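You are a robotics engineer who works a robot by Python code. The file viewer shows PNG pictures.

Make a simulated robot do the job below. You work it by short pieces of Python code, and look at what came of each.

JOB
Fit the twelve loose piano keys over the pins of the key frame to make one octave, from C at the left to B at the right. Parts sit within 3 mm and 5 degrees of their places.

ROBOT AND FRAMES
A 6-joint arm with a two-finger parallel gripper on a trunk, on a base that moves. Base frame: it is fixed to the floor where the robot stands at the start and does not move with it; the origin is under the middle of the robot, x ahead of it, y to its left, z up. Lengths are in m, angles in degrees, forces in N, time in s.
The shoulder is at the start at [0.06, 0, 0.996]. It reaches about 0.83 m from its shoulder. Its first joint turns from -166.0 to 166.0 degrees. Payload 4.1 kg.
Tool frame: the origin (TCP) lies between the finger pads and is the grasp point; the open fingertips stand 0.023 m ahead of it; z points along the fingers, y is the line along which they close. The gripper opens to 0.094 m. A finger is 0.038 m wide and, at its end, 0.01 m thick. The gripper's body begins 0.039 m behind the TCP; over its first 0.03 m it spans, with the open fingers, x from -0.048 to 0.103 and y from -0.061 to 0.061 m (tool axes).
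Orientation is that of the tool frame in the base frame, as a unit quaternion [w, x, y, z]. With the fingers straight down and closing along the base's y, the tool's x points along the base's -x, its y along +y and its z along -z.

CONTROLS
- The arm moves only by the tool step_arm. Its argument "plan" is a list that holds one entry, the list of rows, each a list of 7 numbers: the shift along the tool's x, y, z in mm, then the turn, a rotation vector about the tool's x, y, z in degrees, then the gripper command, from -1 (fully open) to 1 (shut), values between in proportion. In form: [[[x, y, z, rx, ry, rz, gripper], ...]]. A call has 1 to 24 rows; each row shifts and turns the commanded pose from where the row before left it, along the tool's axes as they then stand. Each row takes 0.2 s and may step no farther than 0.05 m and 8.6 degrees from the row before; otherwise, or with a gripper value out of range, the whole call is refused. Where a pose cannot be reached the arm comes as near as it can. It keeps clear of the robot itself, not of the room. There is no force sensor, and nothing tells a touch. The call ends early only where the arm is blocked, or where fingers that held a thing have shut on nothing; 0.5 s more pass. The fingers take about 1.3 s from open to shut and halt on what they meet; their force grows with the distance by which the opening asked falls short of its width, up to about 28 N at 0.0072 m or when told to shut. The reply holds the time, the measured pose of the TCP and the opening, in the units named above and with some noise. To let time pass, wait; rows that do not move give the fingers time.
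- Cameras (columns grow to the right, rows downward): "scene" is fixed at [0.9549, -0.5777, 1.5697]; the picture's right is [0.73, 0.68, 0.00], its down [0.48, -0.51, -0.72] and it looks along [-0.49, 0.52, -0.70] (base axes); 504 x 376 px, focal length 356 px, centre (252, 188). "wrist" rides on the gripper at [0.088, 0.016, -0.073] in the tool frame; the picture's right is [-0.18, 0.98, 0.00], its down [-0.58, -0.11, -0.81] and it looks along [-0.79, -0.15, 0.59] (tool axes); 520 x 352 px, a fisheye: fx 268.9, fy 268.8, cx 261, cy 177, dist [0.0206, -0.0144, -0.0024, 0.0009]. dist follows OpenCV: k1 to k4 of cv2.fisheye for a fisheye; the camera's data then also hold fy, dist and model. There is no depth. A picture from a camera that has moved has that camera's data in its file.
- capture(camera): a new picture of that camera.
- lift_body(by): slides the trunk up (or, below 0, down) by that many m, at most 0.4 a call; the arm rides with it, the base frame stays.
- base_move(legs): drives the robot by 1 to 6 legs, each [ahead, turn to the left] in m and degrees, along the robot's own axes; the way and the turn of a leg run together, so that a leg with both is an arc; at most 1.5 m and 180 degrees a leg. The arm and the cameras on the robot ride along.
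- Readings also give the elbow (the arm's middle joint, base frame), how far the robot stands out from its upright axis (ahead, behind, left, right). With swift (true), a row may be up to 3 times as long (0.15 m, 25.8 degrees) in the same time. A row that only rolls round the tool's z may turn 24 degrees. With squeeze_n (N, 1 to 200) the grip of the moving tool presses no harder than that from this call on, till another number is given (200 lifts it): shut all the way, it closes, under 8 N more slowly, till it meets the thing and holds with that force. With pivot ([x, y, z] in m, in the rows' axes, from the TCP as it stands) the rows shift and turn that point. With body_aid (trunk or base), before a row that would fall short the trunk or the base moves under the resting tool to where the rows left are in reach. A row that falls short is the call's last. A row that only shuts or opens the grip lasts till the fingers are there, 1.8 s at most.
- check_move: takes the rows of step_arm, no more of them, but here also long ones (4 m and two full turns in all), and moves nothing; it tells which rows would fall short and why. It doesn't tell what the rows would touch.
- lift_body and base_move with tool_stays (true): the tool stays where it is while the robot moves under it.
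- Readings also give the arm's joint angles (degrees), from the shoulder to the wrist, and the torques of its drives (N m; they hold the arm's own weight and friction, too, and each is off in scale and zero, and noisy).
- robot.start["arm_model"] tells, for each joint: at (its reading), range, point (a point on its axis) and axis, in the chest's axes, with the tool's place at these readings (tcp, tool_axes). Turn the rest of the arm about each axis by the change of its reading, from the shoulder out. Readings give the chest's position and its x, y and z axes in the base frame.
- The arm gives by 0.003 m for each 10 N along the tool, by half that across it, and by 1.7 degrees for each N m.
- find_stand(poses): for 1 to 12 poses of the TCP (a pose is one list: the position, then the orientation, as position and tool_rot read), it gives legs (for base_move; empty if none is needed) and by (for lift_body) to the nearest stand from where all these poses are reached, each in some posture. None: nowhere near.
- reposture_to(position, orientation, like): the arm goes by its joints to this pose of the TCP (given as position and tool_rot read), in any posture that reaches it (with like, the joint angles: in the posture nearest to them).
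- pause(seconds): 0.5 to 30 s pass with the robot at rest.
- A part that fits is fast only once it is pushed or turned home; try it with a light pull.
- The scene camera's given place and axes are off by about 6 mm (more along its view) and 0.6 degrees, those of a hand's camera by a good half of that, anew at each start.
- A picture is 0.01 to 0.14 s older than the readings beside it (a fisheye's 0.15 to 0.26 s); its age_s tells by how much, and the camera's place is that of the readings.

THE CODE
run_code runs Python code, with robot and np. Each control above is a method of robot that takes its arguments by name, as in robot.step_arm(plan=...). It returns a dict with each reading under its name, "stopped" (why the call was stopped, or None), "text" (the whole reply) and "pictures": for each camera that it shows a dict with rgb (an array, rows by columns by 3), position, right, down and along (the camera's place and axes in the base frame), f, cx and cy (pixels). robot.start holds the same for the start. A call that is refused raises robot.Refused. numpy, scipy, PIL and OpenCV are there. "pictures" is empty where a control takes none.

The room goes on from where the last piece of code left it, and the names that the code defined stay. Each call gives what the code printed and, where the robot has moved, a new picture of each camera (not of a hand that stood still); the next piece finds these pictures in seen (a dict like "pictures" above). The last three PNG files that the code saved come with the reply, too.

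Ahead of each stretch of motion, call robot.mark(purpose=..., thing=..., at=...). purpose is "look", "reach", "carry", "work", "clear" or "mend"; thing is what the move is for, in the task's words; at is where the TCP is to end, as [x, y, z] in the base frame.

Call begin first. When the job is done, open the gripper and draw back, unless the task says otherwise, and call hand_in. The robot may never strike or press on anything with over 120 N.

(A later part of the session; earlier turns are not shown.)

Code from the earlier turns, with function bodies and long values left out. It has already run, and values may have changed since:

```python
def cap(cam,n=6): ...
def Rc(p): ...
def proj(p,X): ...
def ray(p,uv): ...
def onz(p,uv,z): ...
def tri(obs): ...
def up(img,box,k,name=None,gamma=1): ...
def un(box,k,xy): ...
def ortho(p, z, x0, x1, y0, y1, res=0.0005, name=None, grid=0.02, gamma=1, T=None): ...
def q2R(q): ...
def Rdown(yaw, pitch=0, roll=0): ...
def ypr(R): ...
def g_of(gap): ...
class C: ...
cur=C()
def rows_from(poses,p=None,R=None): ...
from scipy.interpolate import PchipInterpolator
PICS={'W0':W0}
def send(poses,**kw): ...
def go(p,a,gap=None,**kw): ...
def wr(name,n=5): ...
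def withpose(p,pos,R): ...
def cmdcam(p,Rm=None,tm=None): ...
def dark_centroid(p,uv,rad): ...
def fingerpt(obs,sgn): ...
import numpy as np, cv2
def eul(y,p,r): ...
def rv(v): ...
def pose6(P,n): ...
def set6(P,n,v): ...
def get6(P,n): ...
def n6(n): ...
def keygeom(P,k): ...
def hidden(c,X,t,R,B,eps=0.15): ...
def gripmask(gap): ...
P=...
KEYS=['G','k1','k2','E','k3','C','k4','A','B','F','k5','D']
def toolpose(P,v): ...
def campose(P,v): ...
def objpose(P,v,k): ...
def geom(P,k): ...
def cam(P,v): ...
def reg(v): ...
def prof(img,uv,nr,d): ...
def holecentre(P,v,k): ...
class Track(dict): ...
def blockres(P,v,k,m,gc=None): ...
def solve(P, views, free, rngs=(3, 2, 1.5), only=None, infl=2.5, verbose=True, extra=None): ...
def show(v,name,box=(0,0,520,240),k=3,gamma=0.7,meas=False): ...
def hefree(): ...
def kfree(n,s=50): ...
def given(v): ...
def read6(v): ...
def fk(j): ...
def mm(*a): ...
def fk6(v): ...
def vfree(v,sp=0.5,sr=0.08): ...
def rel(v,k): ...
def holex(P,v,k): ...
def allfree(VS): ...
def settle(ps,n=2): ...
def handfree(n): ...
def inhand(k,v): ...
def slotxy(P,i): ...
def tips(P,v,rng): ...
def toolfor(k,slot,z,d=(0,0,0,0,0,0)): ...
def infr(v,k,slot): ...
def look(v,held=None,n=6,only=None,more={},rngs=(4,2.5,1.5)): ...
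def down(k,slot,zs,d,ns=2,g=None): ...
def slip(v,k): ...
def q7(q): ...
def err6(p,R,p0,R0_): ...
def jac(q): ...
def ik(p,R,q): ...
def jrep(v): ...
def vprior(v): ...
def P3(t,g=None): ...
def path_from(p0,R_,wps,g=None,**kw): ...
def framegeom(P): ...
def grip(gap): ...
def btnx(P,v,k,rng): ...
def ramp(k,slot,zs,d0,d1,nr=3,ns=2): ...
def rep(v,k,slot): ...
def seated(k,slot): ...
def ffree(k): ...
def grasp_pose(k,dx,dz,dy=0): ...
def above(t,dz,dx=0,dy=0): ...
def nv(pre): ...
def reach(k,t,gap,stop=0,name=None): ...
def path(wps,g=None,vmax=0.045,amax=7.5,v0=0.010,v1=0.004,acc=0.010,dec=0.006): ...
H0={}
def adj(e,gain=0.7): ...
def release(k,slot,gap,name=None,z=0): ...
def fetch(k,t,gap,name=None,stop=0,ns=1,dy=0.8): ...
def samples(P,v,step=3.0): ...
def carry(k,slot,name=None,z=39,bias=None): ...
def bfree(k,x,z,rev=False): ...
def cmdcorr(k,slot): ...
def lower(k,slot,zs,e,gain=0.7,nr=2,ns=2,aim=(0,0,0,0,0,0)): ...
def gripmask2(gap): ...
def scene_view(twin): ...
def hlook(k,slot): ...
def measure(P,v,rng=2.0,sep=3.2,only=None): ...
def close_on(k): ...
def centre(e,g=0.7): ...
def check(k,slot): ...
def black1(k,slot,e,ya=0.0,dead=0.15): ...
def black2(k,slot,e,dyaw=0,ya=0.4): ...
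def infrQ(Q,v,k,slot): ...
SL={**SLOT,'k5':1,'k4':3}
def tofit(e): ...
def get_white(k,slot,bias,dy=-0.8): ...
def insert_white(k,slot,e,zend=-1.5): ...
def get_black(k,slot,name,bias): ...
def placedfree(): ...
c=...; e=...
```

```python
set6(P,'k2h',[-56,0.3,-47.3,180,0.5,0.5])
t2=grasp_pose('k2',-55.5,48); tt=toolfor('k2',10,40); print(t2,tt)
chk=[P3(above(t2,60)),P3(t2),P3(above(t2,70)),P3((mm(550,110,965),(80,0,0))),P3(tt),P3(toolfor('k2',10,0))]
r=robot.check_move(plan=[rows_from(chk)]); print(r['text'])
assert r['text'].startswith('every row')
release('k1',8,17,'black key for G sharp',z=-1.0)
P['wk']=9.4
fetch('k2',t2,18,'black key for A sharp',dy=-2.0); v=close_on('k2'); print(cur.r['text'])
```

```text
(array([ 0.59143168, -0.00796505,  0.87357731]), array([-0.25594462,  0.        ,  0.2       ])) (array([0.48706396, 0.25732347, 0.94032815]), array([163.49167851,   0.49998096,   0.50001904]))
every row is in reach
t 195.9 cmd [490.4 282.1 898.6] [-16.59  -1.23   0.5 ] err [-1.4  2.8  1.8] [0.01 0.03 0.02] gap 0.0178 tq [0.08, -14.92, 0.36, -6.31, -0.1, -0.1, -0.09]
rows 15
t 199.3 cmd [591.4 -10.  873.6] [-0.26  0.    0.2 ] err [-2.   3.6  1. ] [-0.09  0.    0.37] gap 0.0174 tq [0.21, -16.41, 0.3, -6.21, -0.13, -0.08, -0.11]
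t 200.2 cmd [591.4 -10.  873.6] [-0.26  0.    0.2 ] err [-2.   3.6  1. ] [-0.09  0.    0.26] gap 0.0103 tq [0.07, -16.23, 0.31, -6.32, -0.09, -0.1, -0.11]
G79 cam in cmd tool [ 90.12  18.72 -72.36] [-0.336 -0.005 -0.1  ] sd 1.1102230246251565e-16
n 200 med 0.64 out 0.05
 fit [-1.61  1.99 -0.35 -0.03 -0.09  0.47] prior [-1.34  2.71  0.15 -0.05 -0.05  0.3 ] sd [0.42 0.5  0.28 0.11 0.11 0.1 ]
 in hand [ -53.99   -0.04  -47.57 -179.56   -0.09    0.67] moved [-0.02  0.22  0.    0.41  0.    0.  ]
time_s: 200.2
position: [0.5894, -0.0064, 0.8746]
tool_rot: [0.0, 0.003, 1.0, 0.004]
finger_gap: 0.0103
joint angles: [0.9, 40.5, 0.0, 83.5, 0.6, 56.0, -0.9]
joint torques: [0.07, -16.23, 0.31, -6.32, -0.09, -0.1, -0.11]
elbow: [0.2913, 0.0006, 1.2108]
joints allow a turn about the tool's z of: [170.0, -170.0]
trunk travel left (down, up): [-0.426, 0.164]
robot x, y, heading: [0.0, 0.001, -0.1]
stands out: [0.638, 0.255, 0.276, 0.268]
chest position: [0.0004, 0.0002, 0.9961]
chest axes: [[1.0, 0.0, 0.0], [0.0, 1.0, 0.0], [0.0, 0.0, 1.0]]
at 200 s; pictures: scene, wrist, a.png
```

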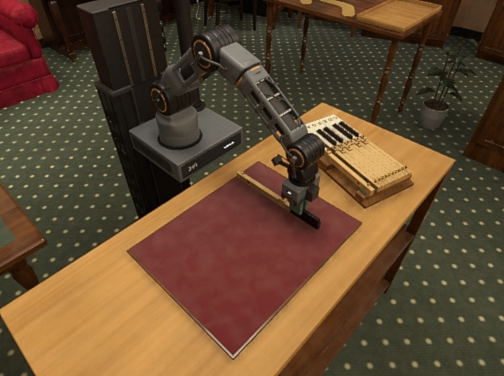

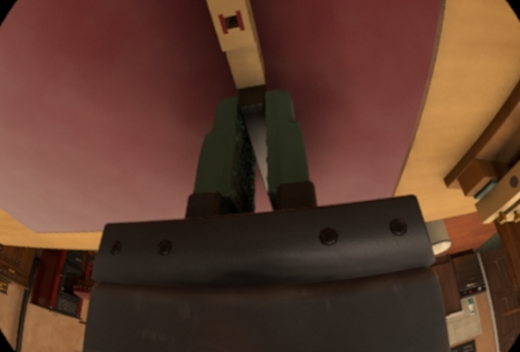

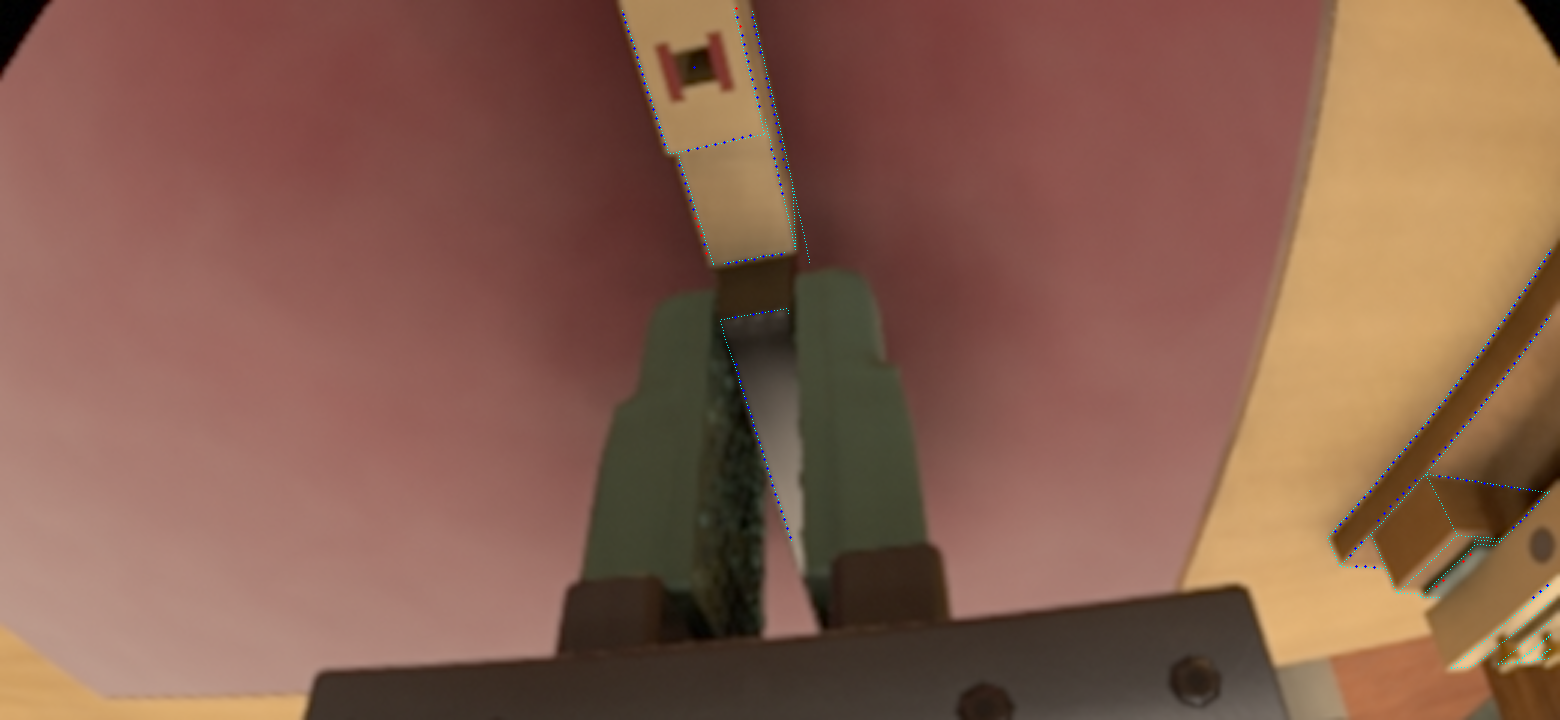

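```python
H0['k2']=np.array([-53.8,0.1,-47.8,180.1,0.45,0.6]); set6(P,'k2h',H0['k2']); P['wk']=9.6
b=np.array([1.5,-1.3,0,0,-1.1,0]); t=(cur.p.copy(),ypr(cur.R))
robot.mark(purpose='carry',thing='black key for A sharp',at=list(toolfor('k2',10,0)[0]))
tE=toolfor('k2',10,43,b)
dy=np.array([0,1.5,5]+[8.35]*17+[7.5,5.5,3,1]); yaws=t[1][0]+np.cumsum(dy)/dy.sum()*(tE[1][0]-t[1][0])
i=np.arange(1,25); u=np.clip((i-2)/21,0,1); sm=u*u*(3-2*u)
zs=PchipInterpolator([0,1,2,4,10,19,24],[t[0][2],t[0][2]+.007,t[0][2]+.02,t[0][2]+.048,.964,.961,tE[0][2]])(i); zs[-2]-=0.002
ps=[(np.r_[t[0][:2]+(tE[0][:2]-t[0][:2])*sm[j],zs[j]],Rdown(yaws[j],*(t[1][1:]+(tE[1][1:]-t[1][1:])*sm[j])),1.0) for j in range(24)]
rw=np.array(rows_from(ps)); print(np.linalg.norm(rw[:,:3],axis=1).max(),np.linalg.norm(rw[:,3:6],axis=1).max(),robot.check_move(plan=[rw.tolist()])['text'])
send(ps); send(settle([P3(toolfor('k2',10,41,b)),P3(toolfor('k2',10,39.5,b))],2))
v=nv('H'); wr(v,6); reg(v); set6(P,v,vprior(v)); PICS[v]['held']='k2'; cur.v=v
solve(P,[v],vfree(v,2,.15),rngs=(4,3,2)); print(get6(P,v).round(2),vprior(v).round(2)); rep(v,'k2',10); show(v,'a.png',meas=True)
```

```text
20.282915174725165 8.259520203365284 every row is in reach
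t 205.5 cmd [489.4 255.3 942.8] [163.39   1.55   0.6 ] err [-1.3  2.2 -0. ] [-0.18 -0.07 -0.  ] gap 0.0103 tq [0.53, -15.01, 0.35, -6.71, -0.19, -0.26, -0.09]
t 206.3 cmd [489.4 255.3 939.3] [163.39   1.55   0.6 ] err [-1.1  1.9  0.8] [-0.18 -0.07 -0.  ] gap 0.0103 tq [0.47, -14.43, -0.24, -7.09, -0.18, -0.18, -0.09]
H80 cam in cmd tool [ 84.94  14.37 -72.54] [-0.015 -0.135  0.038] sd 2.220446049250313e-16
n 698 med 1.05 out 0.085
[-3.05  2.3   0.75 -0.2  -0.02  0.25] [-1.58  2.03  0.19 -0.17  0.14  0.04]
 >> k2 [-2.12  0.04 40.21 -0.21 -1.05  0.24] front y 0.42 front z 38.28
at 206 s; pictures: scene, wrist, a.png
```

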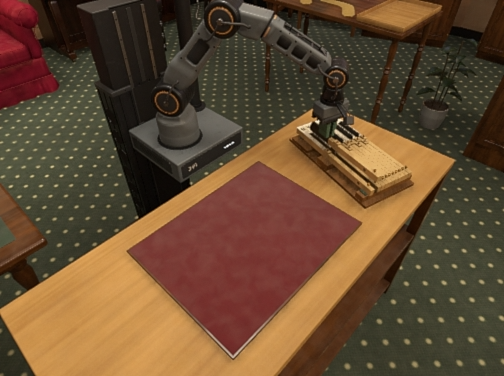

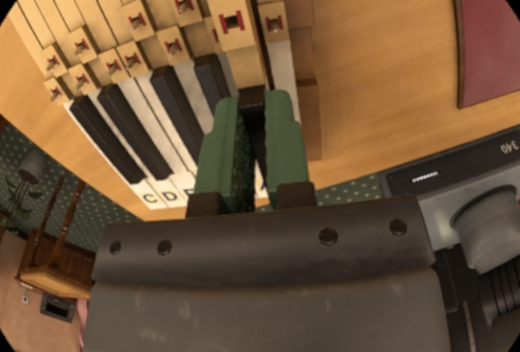

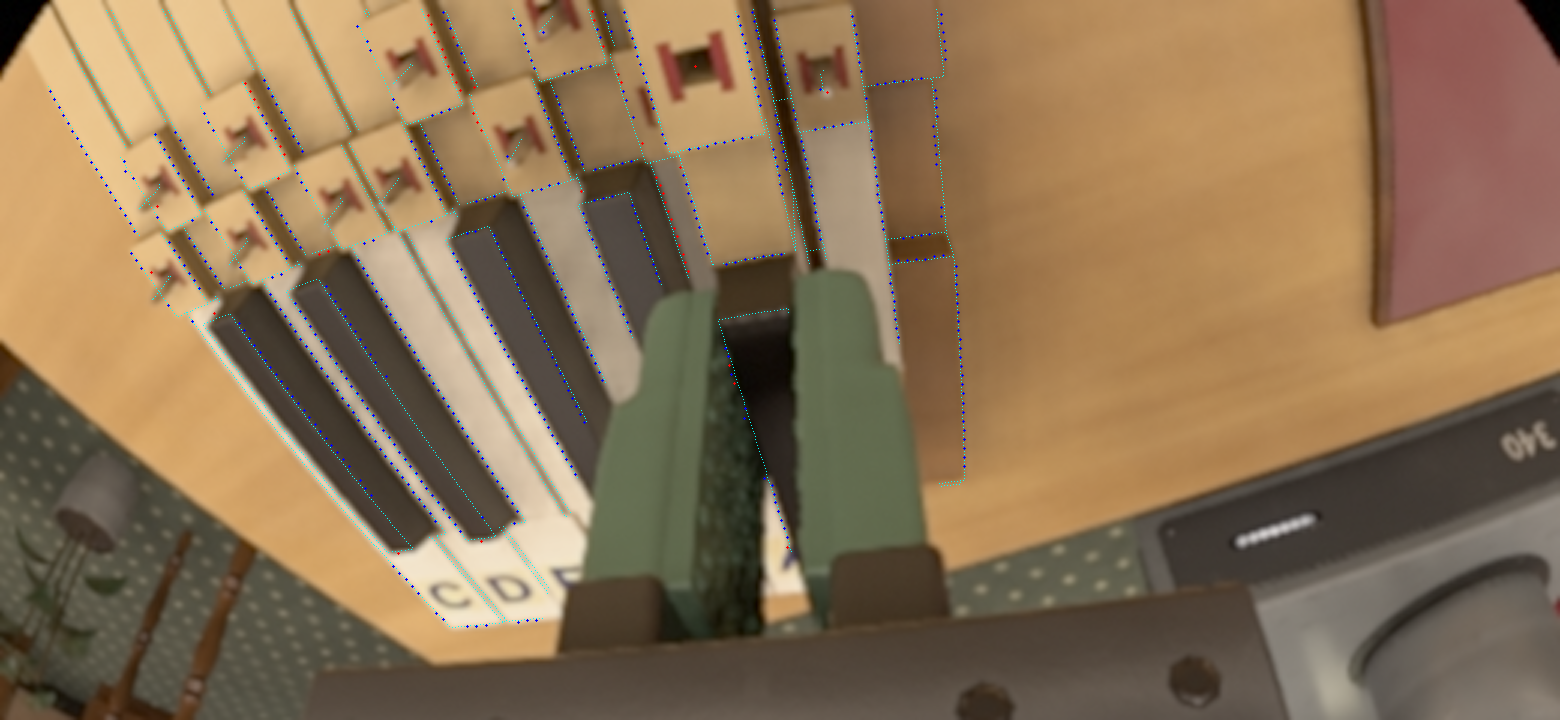

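```python
def hlook2(k='k2',slot=10,new=True):
    n=k+'h'; hf={m:(H0[k][i],s) for i,(m,s) in enumerate(zip(n6(n),(.5,.4,.4,.15,.3,.6)))}
    if new:
        last=get6(P,cur.v)-vprior(cur.v); v=nv('H'); wr(v,6); reg(v); set6(P,v,vprior(v)+np.r_[last[:3]*.6,0,0,0]); PICS[v]['held']=k
        solve(P,[v],vfree(v,2,.15),rngs=(4,2.5),verbose=False)
    else: v=cur.v
    sv=scene_view(v)
    sd=solve(P,[v,sv],{**vfree(v,2,.15),**placedfree(),**hf},rngs=(2,1.5,1.5))
    print(' fit',get6(P,v).round(2),'prior',vprior(v).round(2),'\n in-hand',get6(P,n).round(2),'sd',np.round([sd[m] for m in n6(n)],2)); cur.v=v
    cur.corr=cmdcorr(k,slot); e=rep(v,k,slot); print('    tail y',round(e[1]+np.radians(e[3])*179,2),'corr',cur.corr.round(2)); return e
e=hlook2(new=False)
for k in sorted(SL,key=SL.get):
    if k!='k2': print(k,infr(cur.v,k,SL[k]).round(2))
show(cur.v,'a.png',(130,0,330,110),8,meas=True); show('S'+cur.v,'b.png',(285,100,425,215),8,meas=True)
```

```text
n 890 med 0.44 out 0.007
 fit [-2.82  3.07  0.28 -0.13  0.13  0.04] prior [-1.58  2.03  0.19 -0.17  0.14  0.04] 
 in-hand [-53.88  -0.16 -47.6  179.94   0.33   1.21] sd [0.15 0.1  0.25 0.08 0.19 0.24]
 >> k2 [-2.11  0.97 39.84 -0.3  -1.08  0.62] front y 1.52 front z 37.86
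    tail y 0.04 corr [ 1.57 -1.04  0.   -0.16 -1.22  0.62]
C [ 0.5   0.23  0.11 -0.07 -0.12  0.08]
k5 [ 0.42 -0.34 -0.01  0.03 -0.12  0.27]
D [ 0.56 -0.18  0.01 -0.01 -0.12  0.11]
k4 [ 0.38 -0.27  0.04 -0.11 -0.11  0.19]
E [ 0.62  0.05  0.06 -0.04 -0.12 -0.03]
F [ 0.37 -0.26  0.02  0.01 -0.12  0.13]
k3 [ 0.35  0.15  0.08 -0.16 -0.11 -0.13]
G [ 0.39  0.3   0.08  0.14 -0.12 -0.04]
k1 [ 0.24  0.16  0.08 -0.17 -0.12 -0.17]
A [ 0.1   0.25  0.06  0.03 -0.12 -0.07]
B [ 0.38  0.02 -0.02 -0.09 -0.12 -0.01]
at 206 s; pictures: a.png, b.png
```

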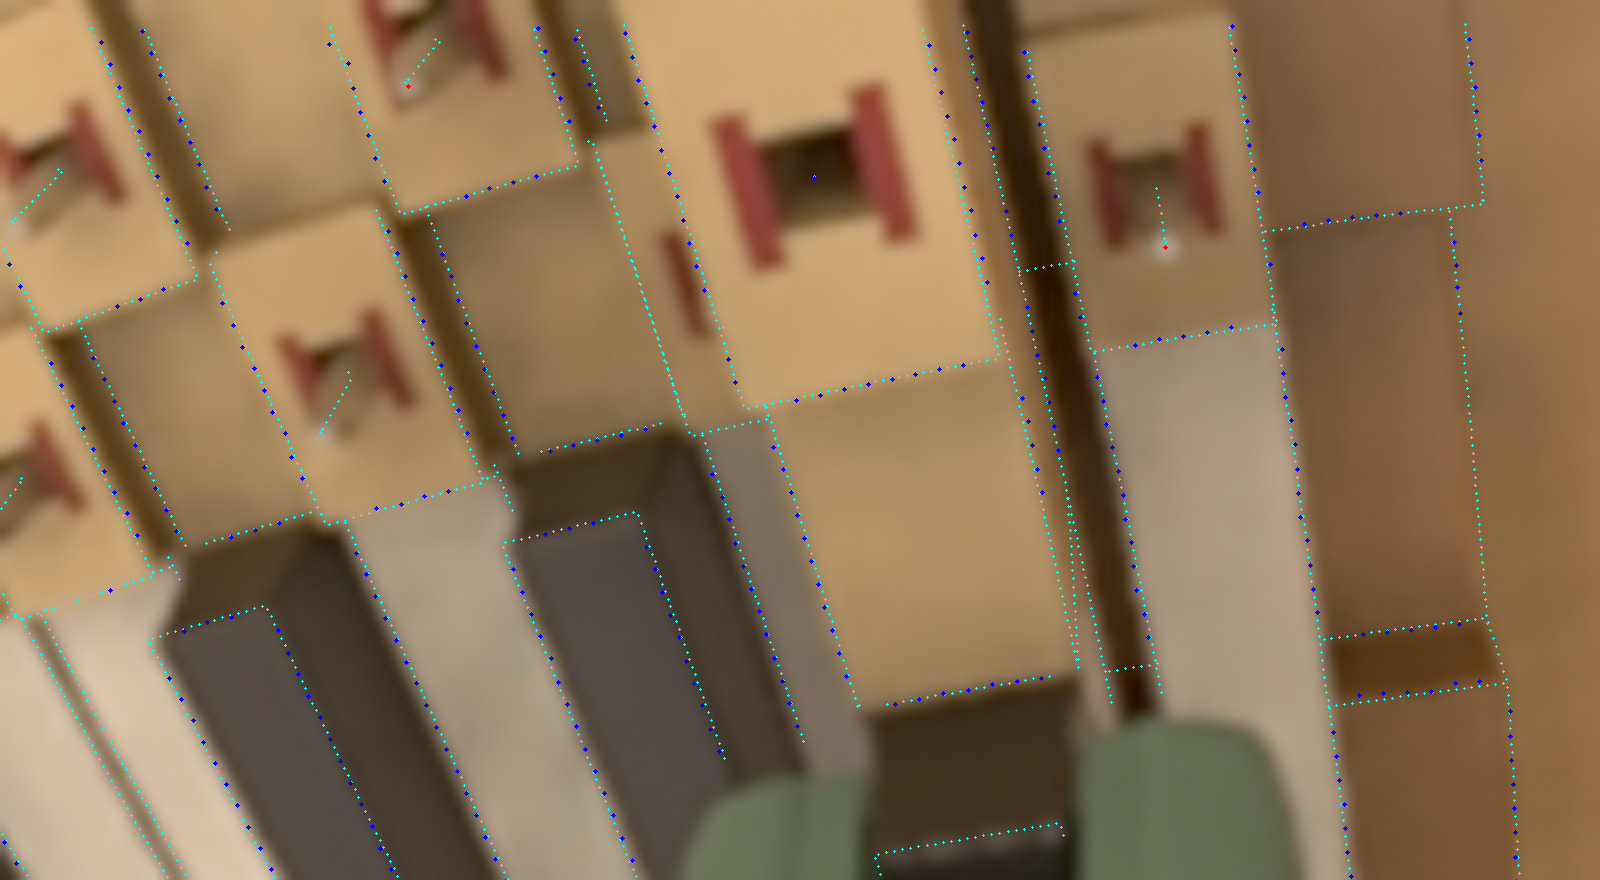

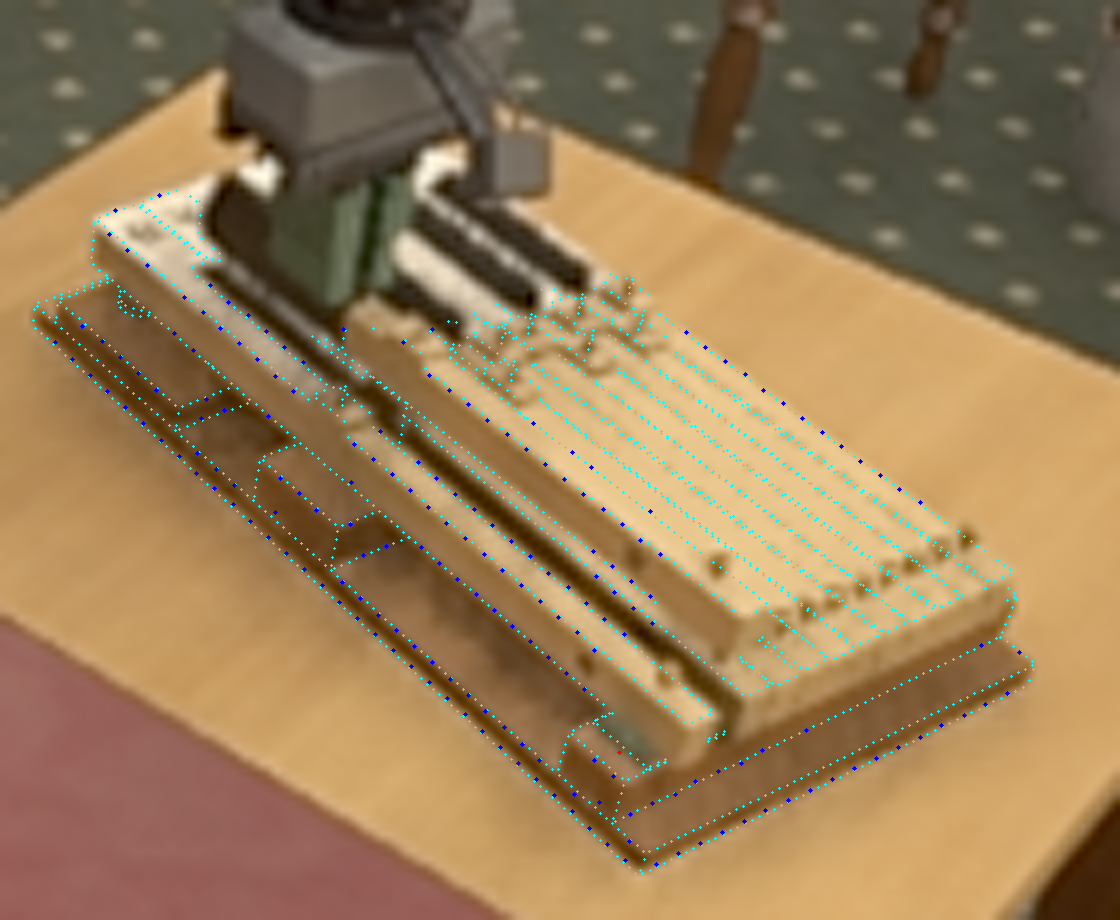

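```python
lower('k2',10,[38.5,37.3,36],e,gain=0.7,nr=3,aim=(0,0,0,0,e[4],0)); e=hlook2()
if abs(e[0])<0.9 and abs(e[1])<0.9:
    lower('k2',10,[35.3,34,32,29.5,27.3],e,gain=0.6,aim=(0.1,0,0,e[3] if abs(e[3])<.1 else 0,e[4],e[5])); e=hlook2()
```

```text
t 207.4 cmd [490.6 254.2 935.6] [163.6    1.55   0.82] err [-0.7  3.1  0.9] [ 0.2   0.07 -0.  ] gap 0.0103 tq [0.05, -14.72, 0.37, -6.81, -0.27, -0.17, -0.12]
H81 cam in cmd tool [ 85.64  13.61 -73.17] [-0.041  0.15  -0.204] sd 0.0
n 894 med 0.46 out 0.011
 fit [-2.85  2.94 -0.04  0.15 -0.15 -0.08] prior [-0.83  2.6   0.29  0.14 -0.05 -0.03] 
 in-hand [-53.83  -0.16 -47.7  179.95   0.35   1.17] sd [0.16 0.1  0.26 0.08 0.2  0.23]
 >> k2 [-0.44  0.4  36.02  0.21 -1.36  0.33] front y 0.02 front z 33.53
    tail y 1.05 corr [ 3.01 -1.72  0.    0.06 -1.2   0.36]
t 208.9 cmd [490.9 254.  927. ] [163.48   1.55   0.82] err [-0.7  1.8  1.2] [0.21 0.2  0.09] gap 0.0103 tq [0.01, -14.71, -0.04, -6.74, -0.12, -0.19, -0.15]
H82 cam in cmd tool [ 86.17  14.64 -73.75] [-0.083  0.034 -0.368] sd 0.0
n 874 med 0.46 out 0.014
 fit [-2.36  3.01 -0.25  0.21 -0.16 -0.13] prior [-0.86  1.27  0.62  0.23 -0.04 -0.1 ] 
 in-hand [-53.87  -0.15 -47.64 179.95   0.29   1.16] sd [0.15 0.1  0.25 0.08 0.19 0.24]
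 >> k2 [ 0.4   0.38 27.29  0.15 -1.46  0.26] front y 0.11 front z 24.62
    tail y 0.84 corr [ 3.36 -1.97  0.   -0.06 -1.27  0.35]
at 209 s; pictures: scene, wrist
```

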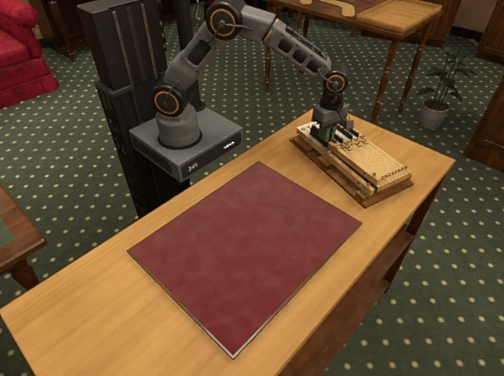

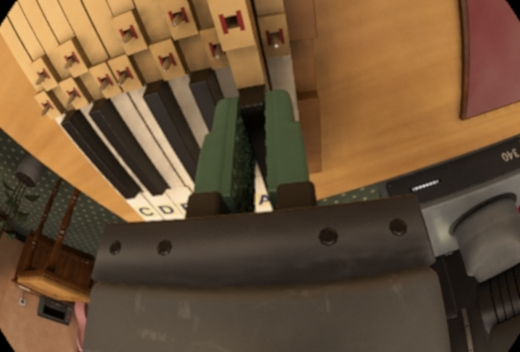

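```python
c=cur.corr+[-0.05,-0.2,0,-0.03,0.2,0]
ramp('k2',10,[25.5,23.5,21,18.5,16,14,12.5],cur.corr,c,nr=3,ns=2); cur.corr=c; e=hlook2()
if e[2]<14 and e[4]>-1.8 and cur.r['joint torques'][1]<-13:
    c=cur.corr+[0,0,0,0,0.6,0]; c[1]-=0.4*e[1]
    ramp('k2',10,[11,8.5,6,3,0.3,-1.5],cur.corr,c,nr=5,ns=2); cur.corr=c; e=hlook2()
```

```text
t 210.8 cmd [491.  253.8 912.4] [163.45   1.35   0.82] err [0.3 2.5 0.7] [ 0.12 -0.09 -0.07] gap 0.0103 tq [0.11, -14.41, 0.11, -6.57, -0.17, -0.27, -0.13]
H83 cam in cmd tool [ 86.57  13.95 -72.31] [ 0.104 -0.141 -0.278] sd 2.7755575615628914e-17
n 837 med 0.46 out 0.011
 fit [-2.38  3.18  0.69  0.2   0.05  0.1 ] prior [-0.36  2.09  0.14  0.14  0.13  0.13] 
 in-hand [-53.84   0.05 -47.7  180.     0.37   0.72] sd [0.16 0.18 0.26 0.08 0.2  0.41]
 >> k2 [ 0.04  0.26 13.05  0.16 -0.9  -0.02] front y -0.02 front z 11.41
    tail y 0.75 corr [ 3.29 -2.37  0.   -0.04 -0.98 -0.1 ]
t 212.5 cmd [491.4 253.5 899. ] [163.45   0.75   0.82] err [-0.2  2.2  2.9] [ 0.23  0.04 -0.12] gap 0.0103 tq [-0.24, -13.72, 0.3, -5.36, -0.18, -0.17, -0.09]
H84 cam in cmd tool [ 85.52  13.42 -75.19] [-0.038 -0.005 -0.224] sd 1.1102230246251565e-16
n 831 med 0.5 out 0.011
 fit [-2.47  3.27  1.41  0.3  -0.5  -0.02] prior [-0.75  2.32  2.15  0.17  0.02  0.05] 
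 in-hand [-53.76   0.16 -47.82 179.71   0.5    0.55] sd [0.2  0.18 0.3  0.1  0.24 0.39]
 >> k2 [ 0.32  0.22  0.26 -0.04 -0.74 -0.14] front y 0.29 front z -1.1
    tail y 0.09 corr [ 3.21 -2.59  0.   -0.34 -0.25 -0.27]
at 213 s; pictures: scene, wrist
```

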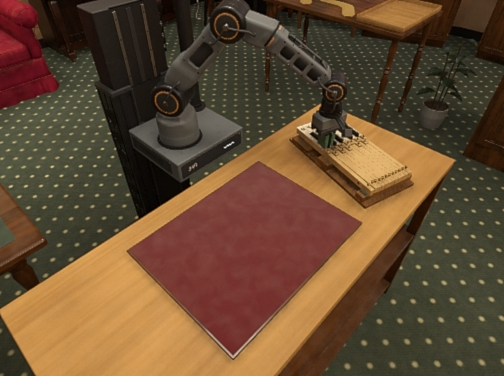

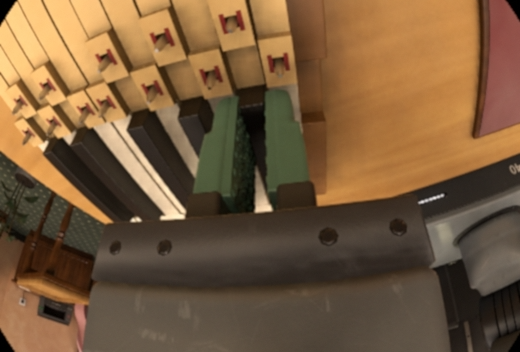

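```python
release('k2',10,17,'black key for A sharp',z=-0.5)
h=(cur.p.copy(),ypr(cur.R)); end=(h[0]+mm(0,10,125),np.array([163.5,0,0]))
robot.mark(purpose='clear',thing='piano keys',at=list(end[0]))
ps=path([above(h,15),above(h,35),end],v0=0.008,vmax=0.03)
ps=[(p,R,cur.g if p[2]<h[0][2]+0.04 else -1.0) for p,R,g in ps]
send(settle(ps,3))
last=get6(P,cur.v)-vprior(cur.v); v=nv('Z'); wr(v,10); reg(v); set6(P,v,vprior(v)+np.r_[last[:3]*.6,0,0,0])
solve(P,[v],vfree(v,2,.15),rngs=(4,2.5)); sv=scene_view(v)
f=vfree(v,2,.1)
for k in KEYS:
    n=k+'f'; x,y=slotxy(P,SL[k]); f.update({n+'.x':(x,2),n+'.y':(y,2),n+'.z':(0,2),n+'.yaw':(0,1),n+'.pitch':(0,1),n+'.roll':(0,1)})
solve(P,[v,sv],f,rngs=(2.5,1.5))
for k in sorted(SL,key=SL.get): print(k,SL[k],infr(v,k,SL[k]).round(2))
Q=dict(P); solve(Q,[sv],{'fr.x':(None,3),'fr.y':(None,3),'fr.yaw':(None,1)},rngs=(2,),only=['fr']); print((get6(Q,'fr')-get6(P,'fr')).round(2))
up(PICS[v]['rgb'],(90,0,370,160),5,'a.png'); up(PICS[sv]['rgb'],(280,100,425,215),9,'b.png'); show(v,'c.png',(90,0,370,160),5)
```

```text
t 213.5 cmd [491.4 253.5 900.1] [163.45   0.75   0.82] err [-0.2  2.3  1.7] [ 0.23  0.17 -0.02] gap 0.0172 tq [0.47, -14.59, 0.17, -6.49, -0.09, -0.1, -0.14]
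t 215.8 cmd [ 491.4  263.5 1025.1] [163.5   0.    0. ] err [0.2 3.1 1.2] [0.18 0.15 0.21] gap 0.0939 tq [0.43, -14.37, 0.66, -7.02, -0.13, -0.16, -0.12]
Z85 cam in cmd tool [ 86.24  14.73 -74.57] [-0.266  0.163 -0.246] sd 2.220446049250313e-16
n 409 med 0.45 out 0.007
n 623 med 0.32 out 0.002
C 0 [ 0.51  0.3   0.37 -0.16 -0.12  0.26]
k5 1 [ 0.18 -0.53  0.54 -0.16  0.25  0.3 ]
D 2 [ 0.29  0.06 -0.06 -0.14 -0.07  0.17]
k4 3 [ 0.29 -0.3   0.17 -0.12  0.12 -0.11]
E 4 [ 0.26  0.26 -0.08 -0.15 -0.09 -0.11]
F 5 [ 0.11 -0.   -0.15  0.01 -0.09  0.01]
k3 6 [ 0.29  0.65 -0.39 -0.11 -0.21 -0.24]
G 7 [ 0.21  0.49 -0.09  0.02 -0.13 -0.04]
k1 8 [ 0.23  1.25  0.04  0.06 -0.18 -0.21]
A 9 [ 0.18  0.5  -0.03 -0.07 -0.04 -0.07]
k2 10 [-0.53 -0.    0.16 -0.   -0.05 -0.  ]
B 11 [-0.05  0.37 -0.5  -0.07 -0.13  0.16]
n 93 med 0.3 out 0.011
[-0.04 -0.1   0.   -0.04  0.    0.  ]
at 216 s; pictures: scene, wrist, a.png, b.png, c.png
```

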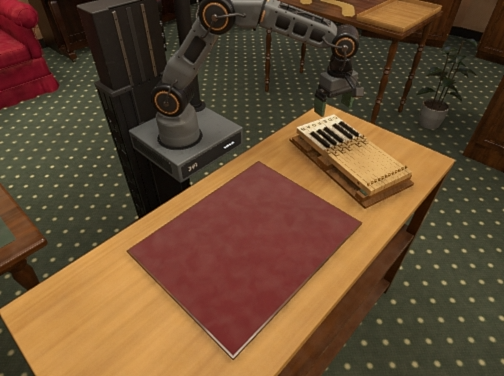

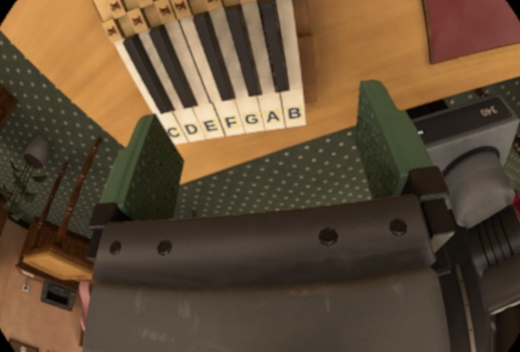

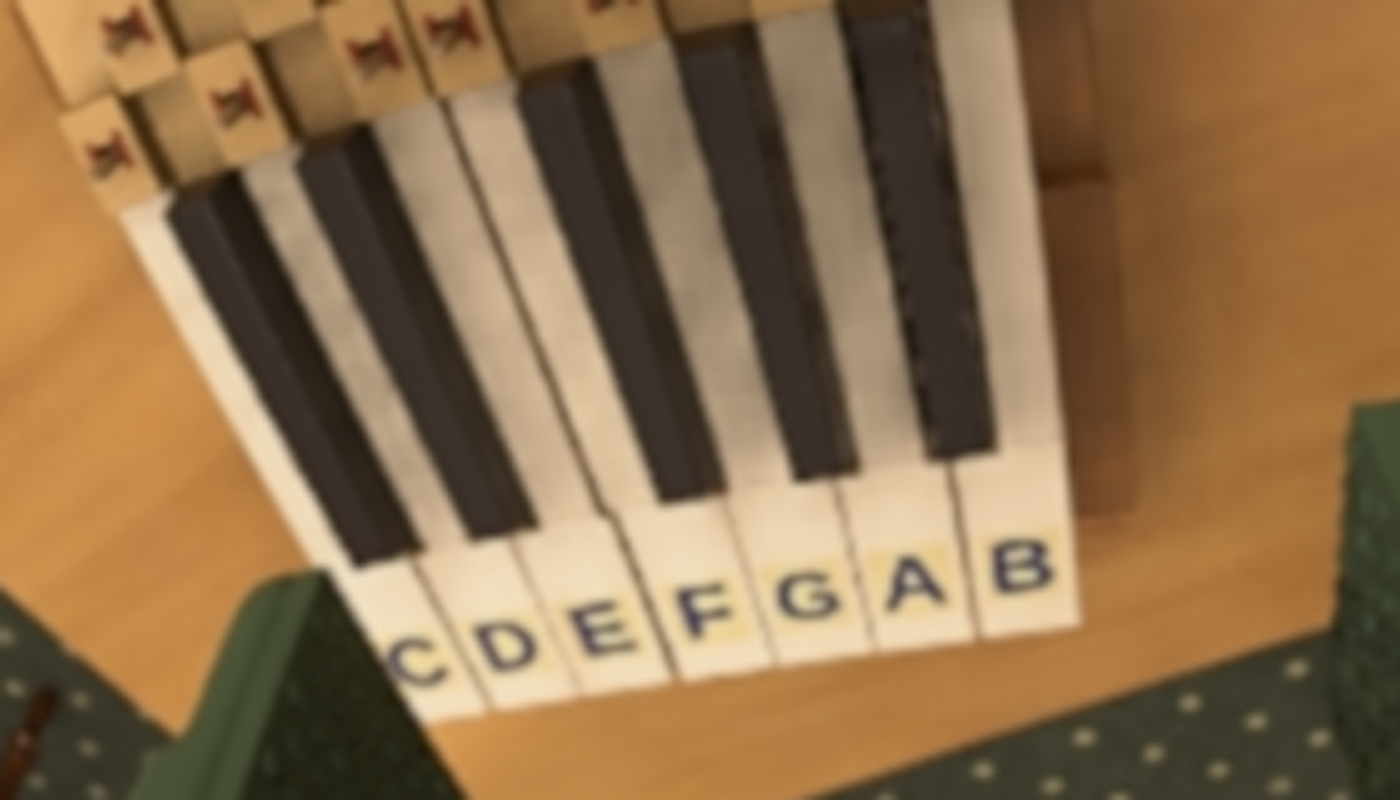

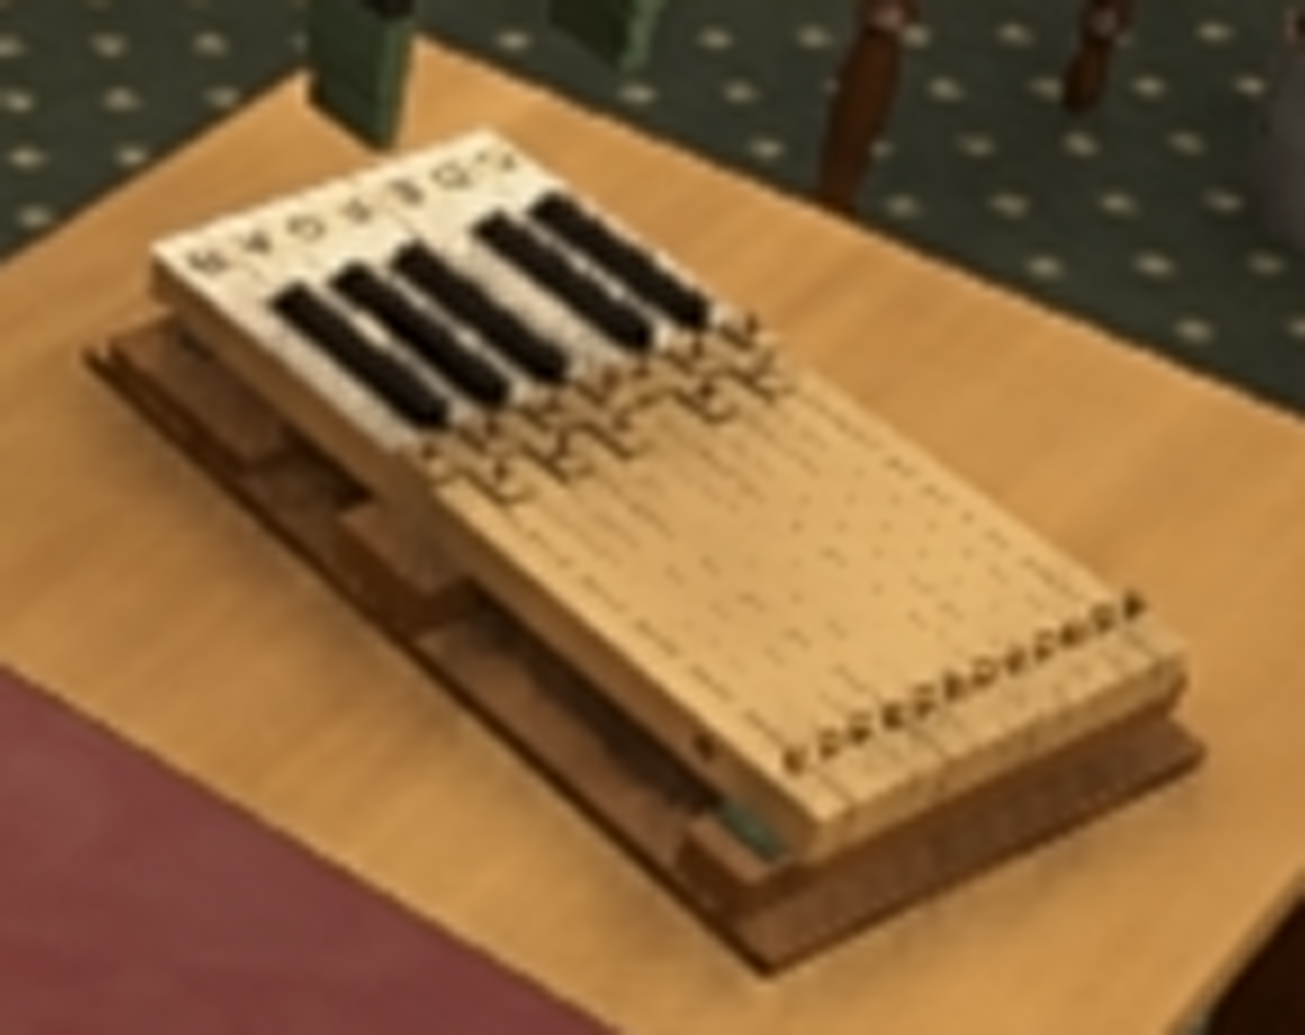

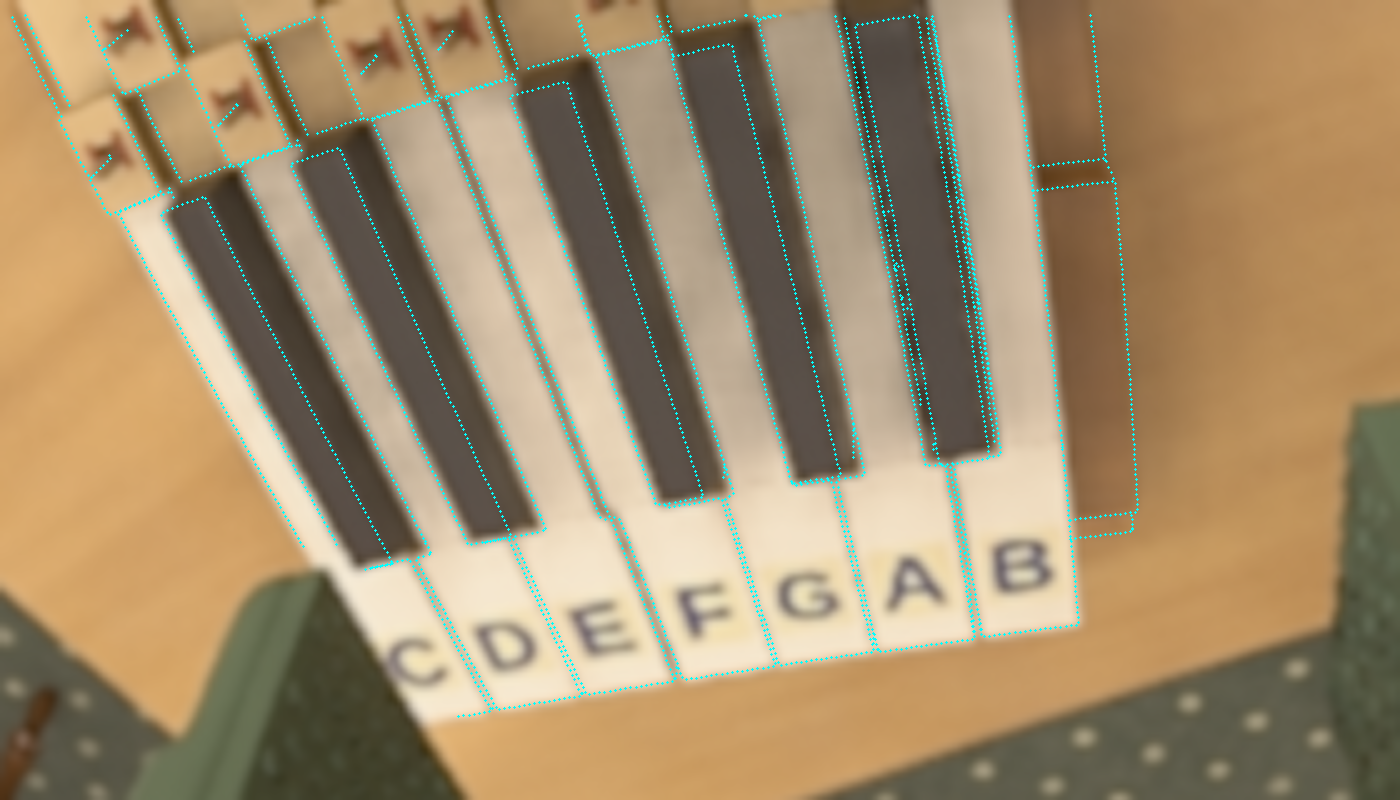

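Request:
hand_in()

```text
Handed in.
```

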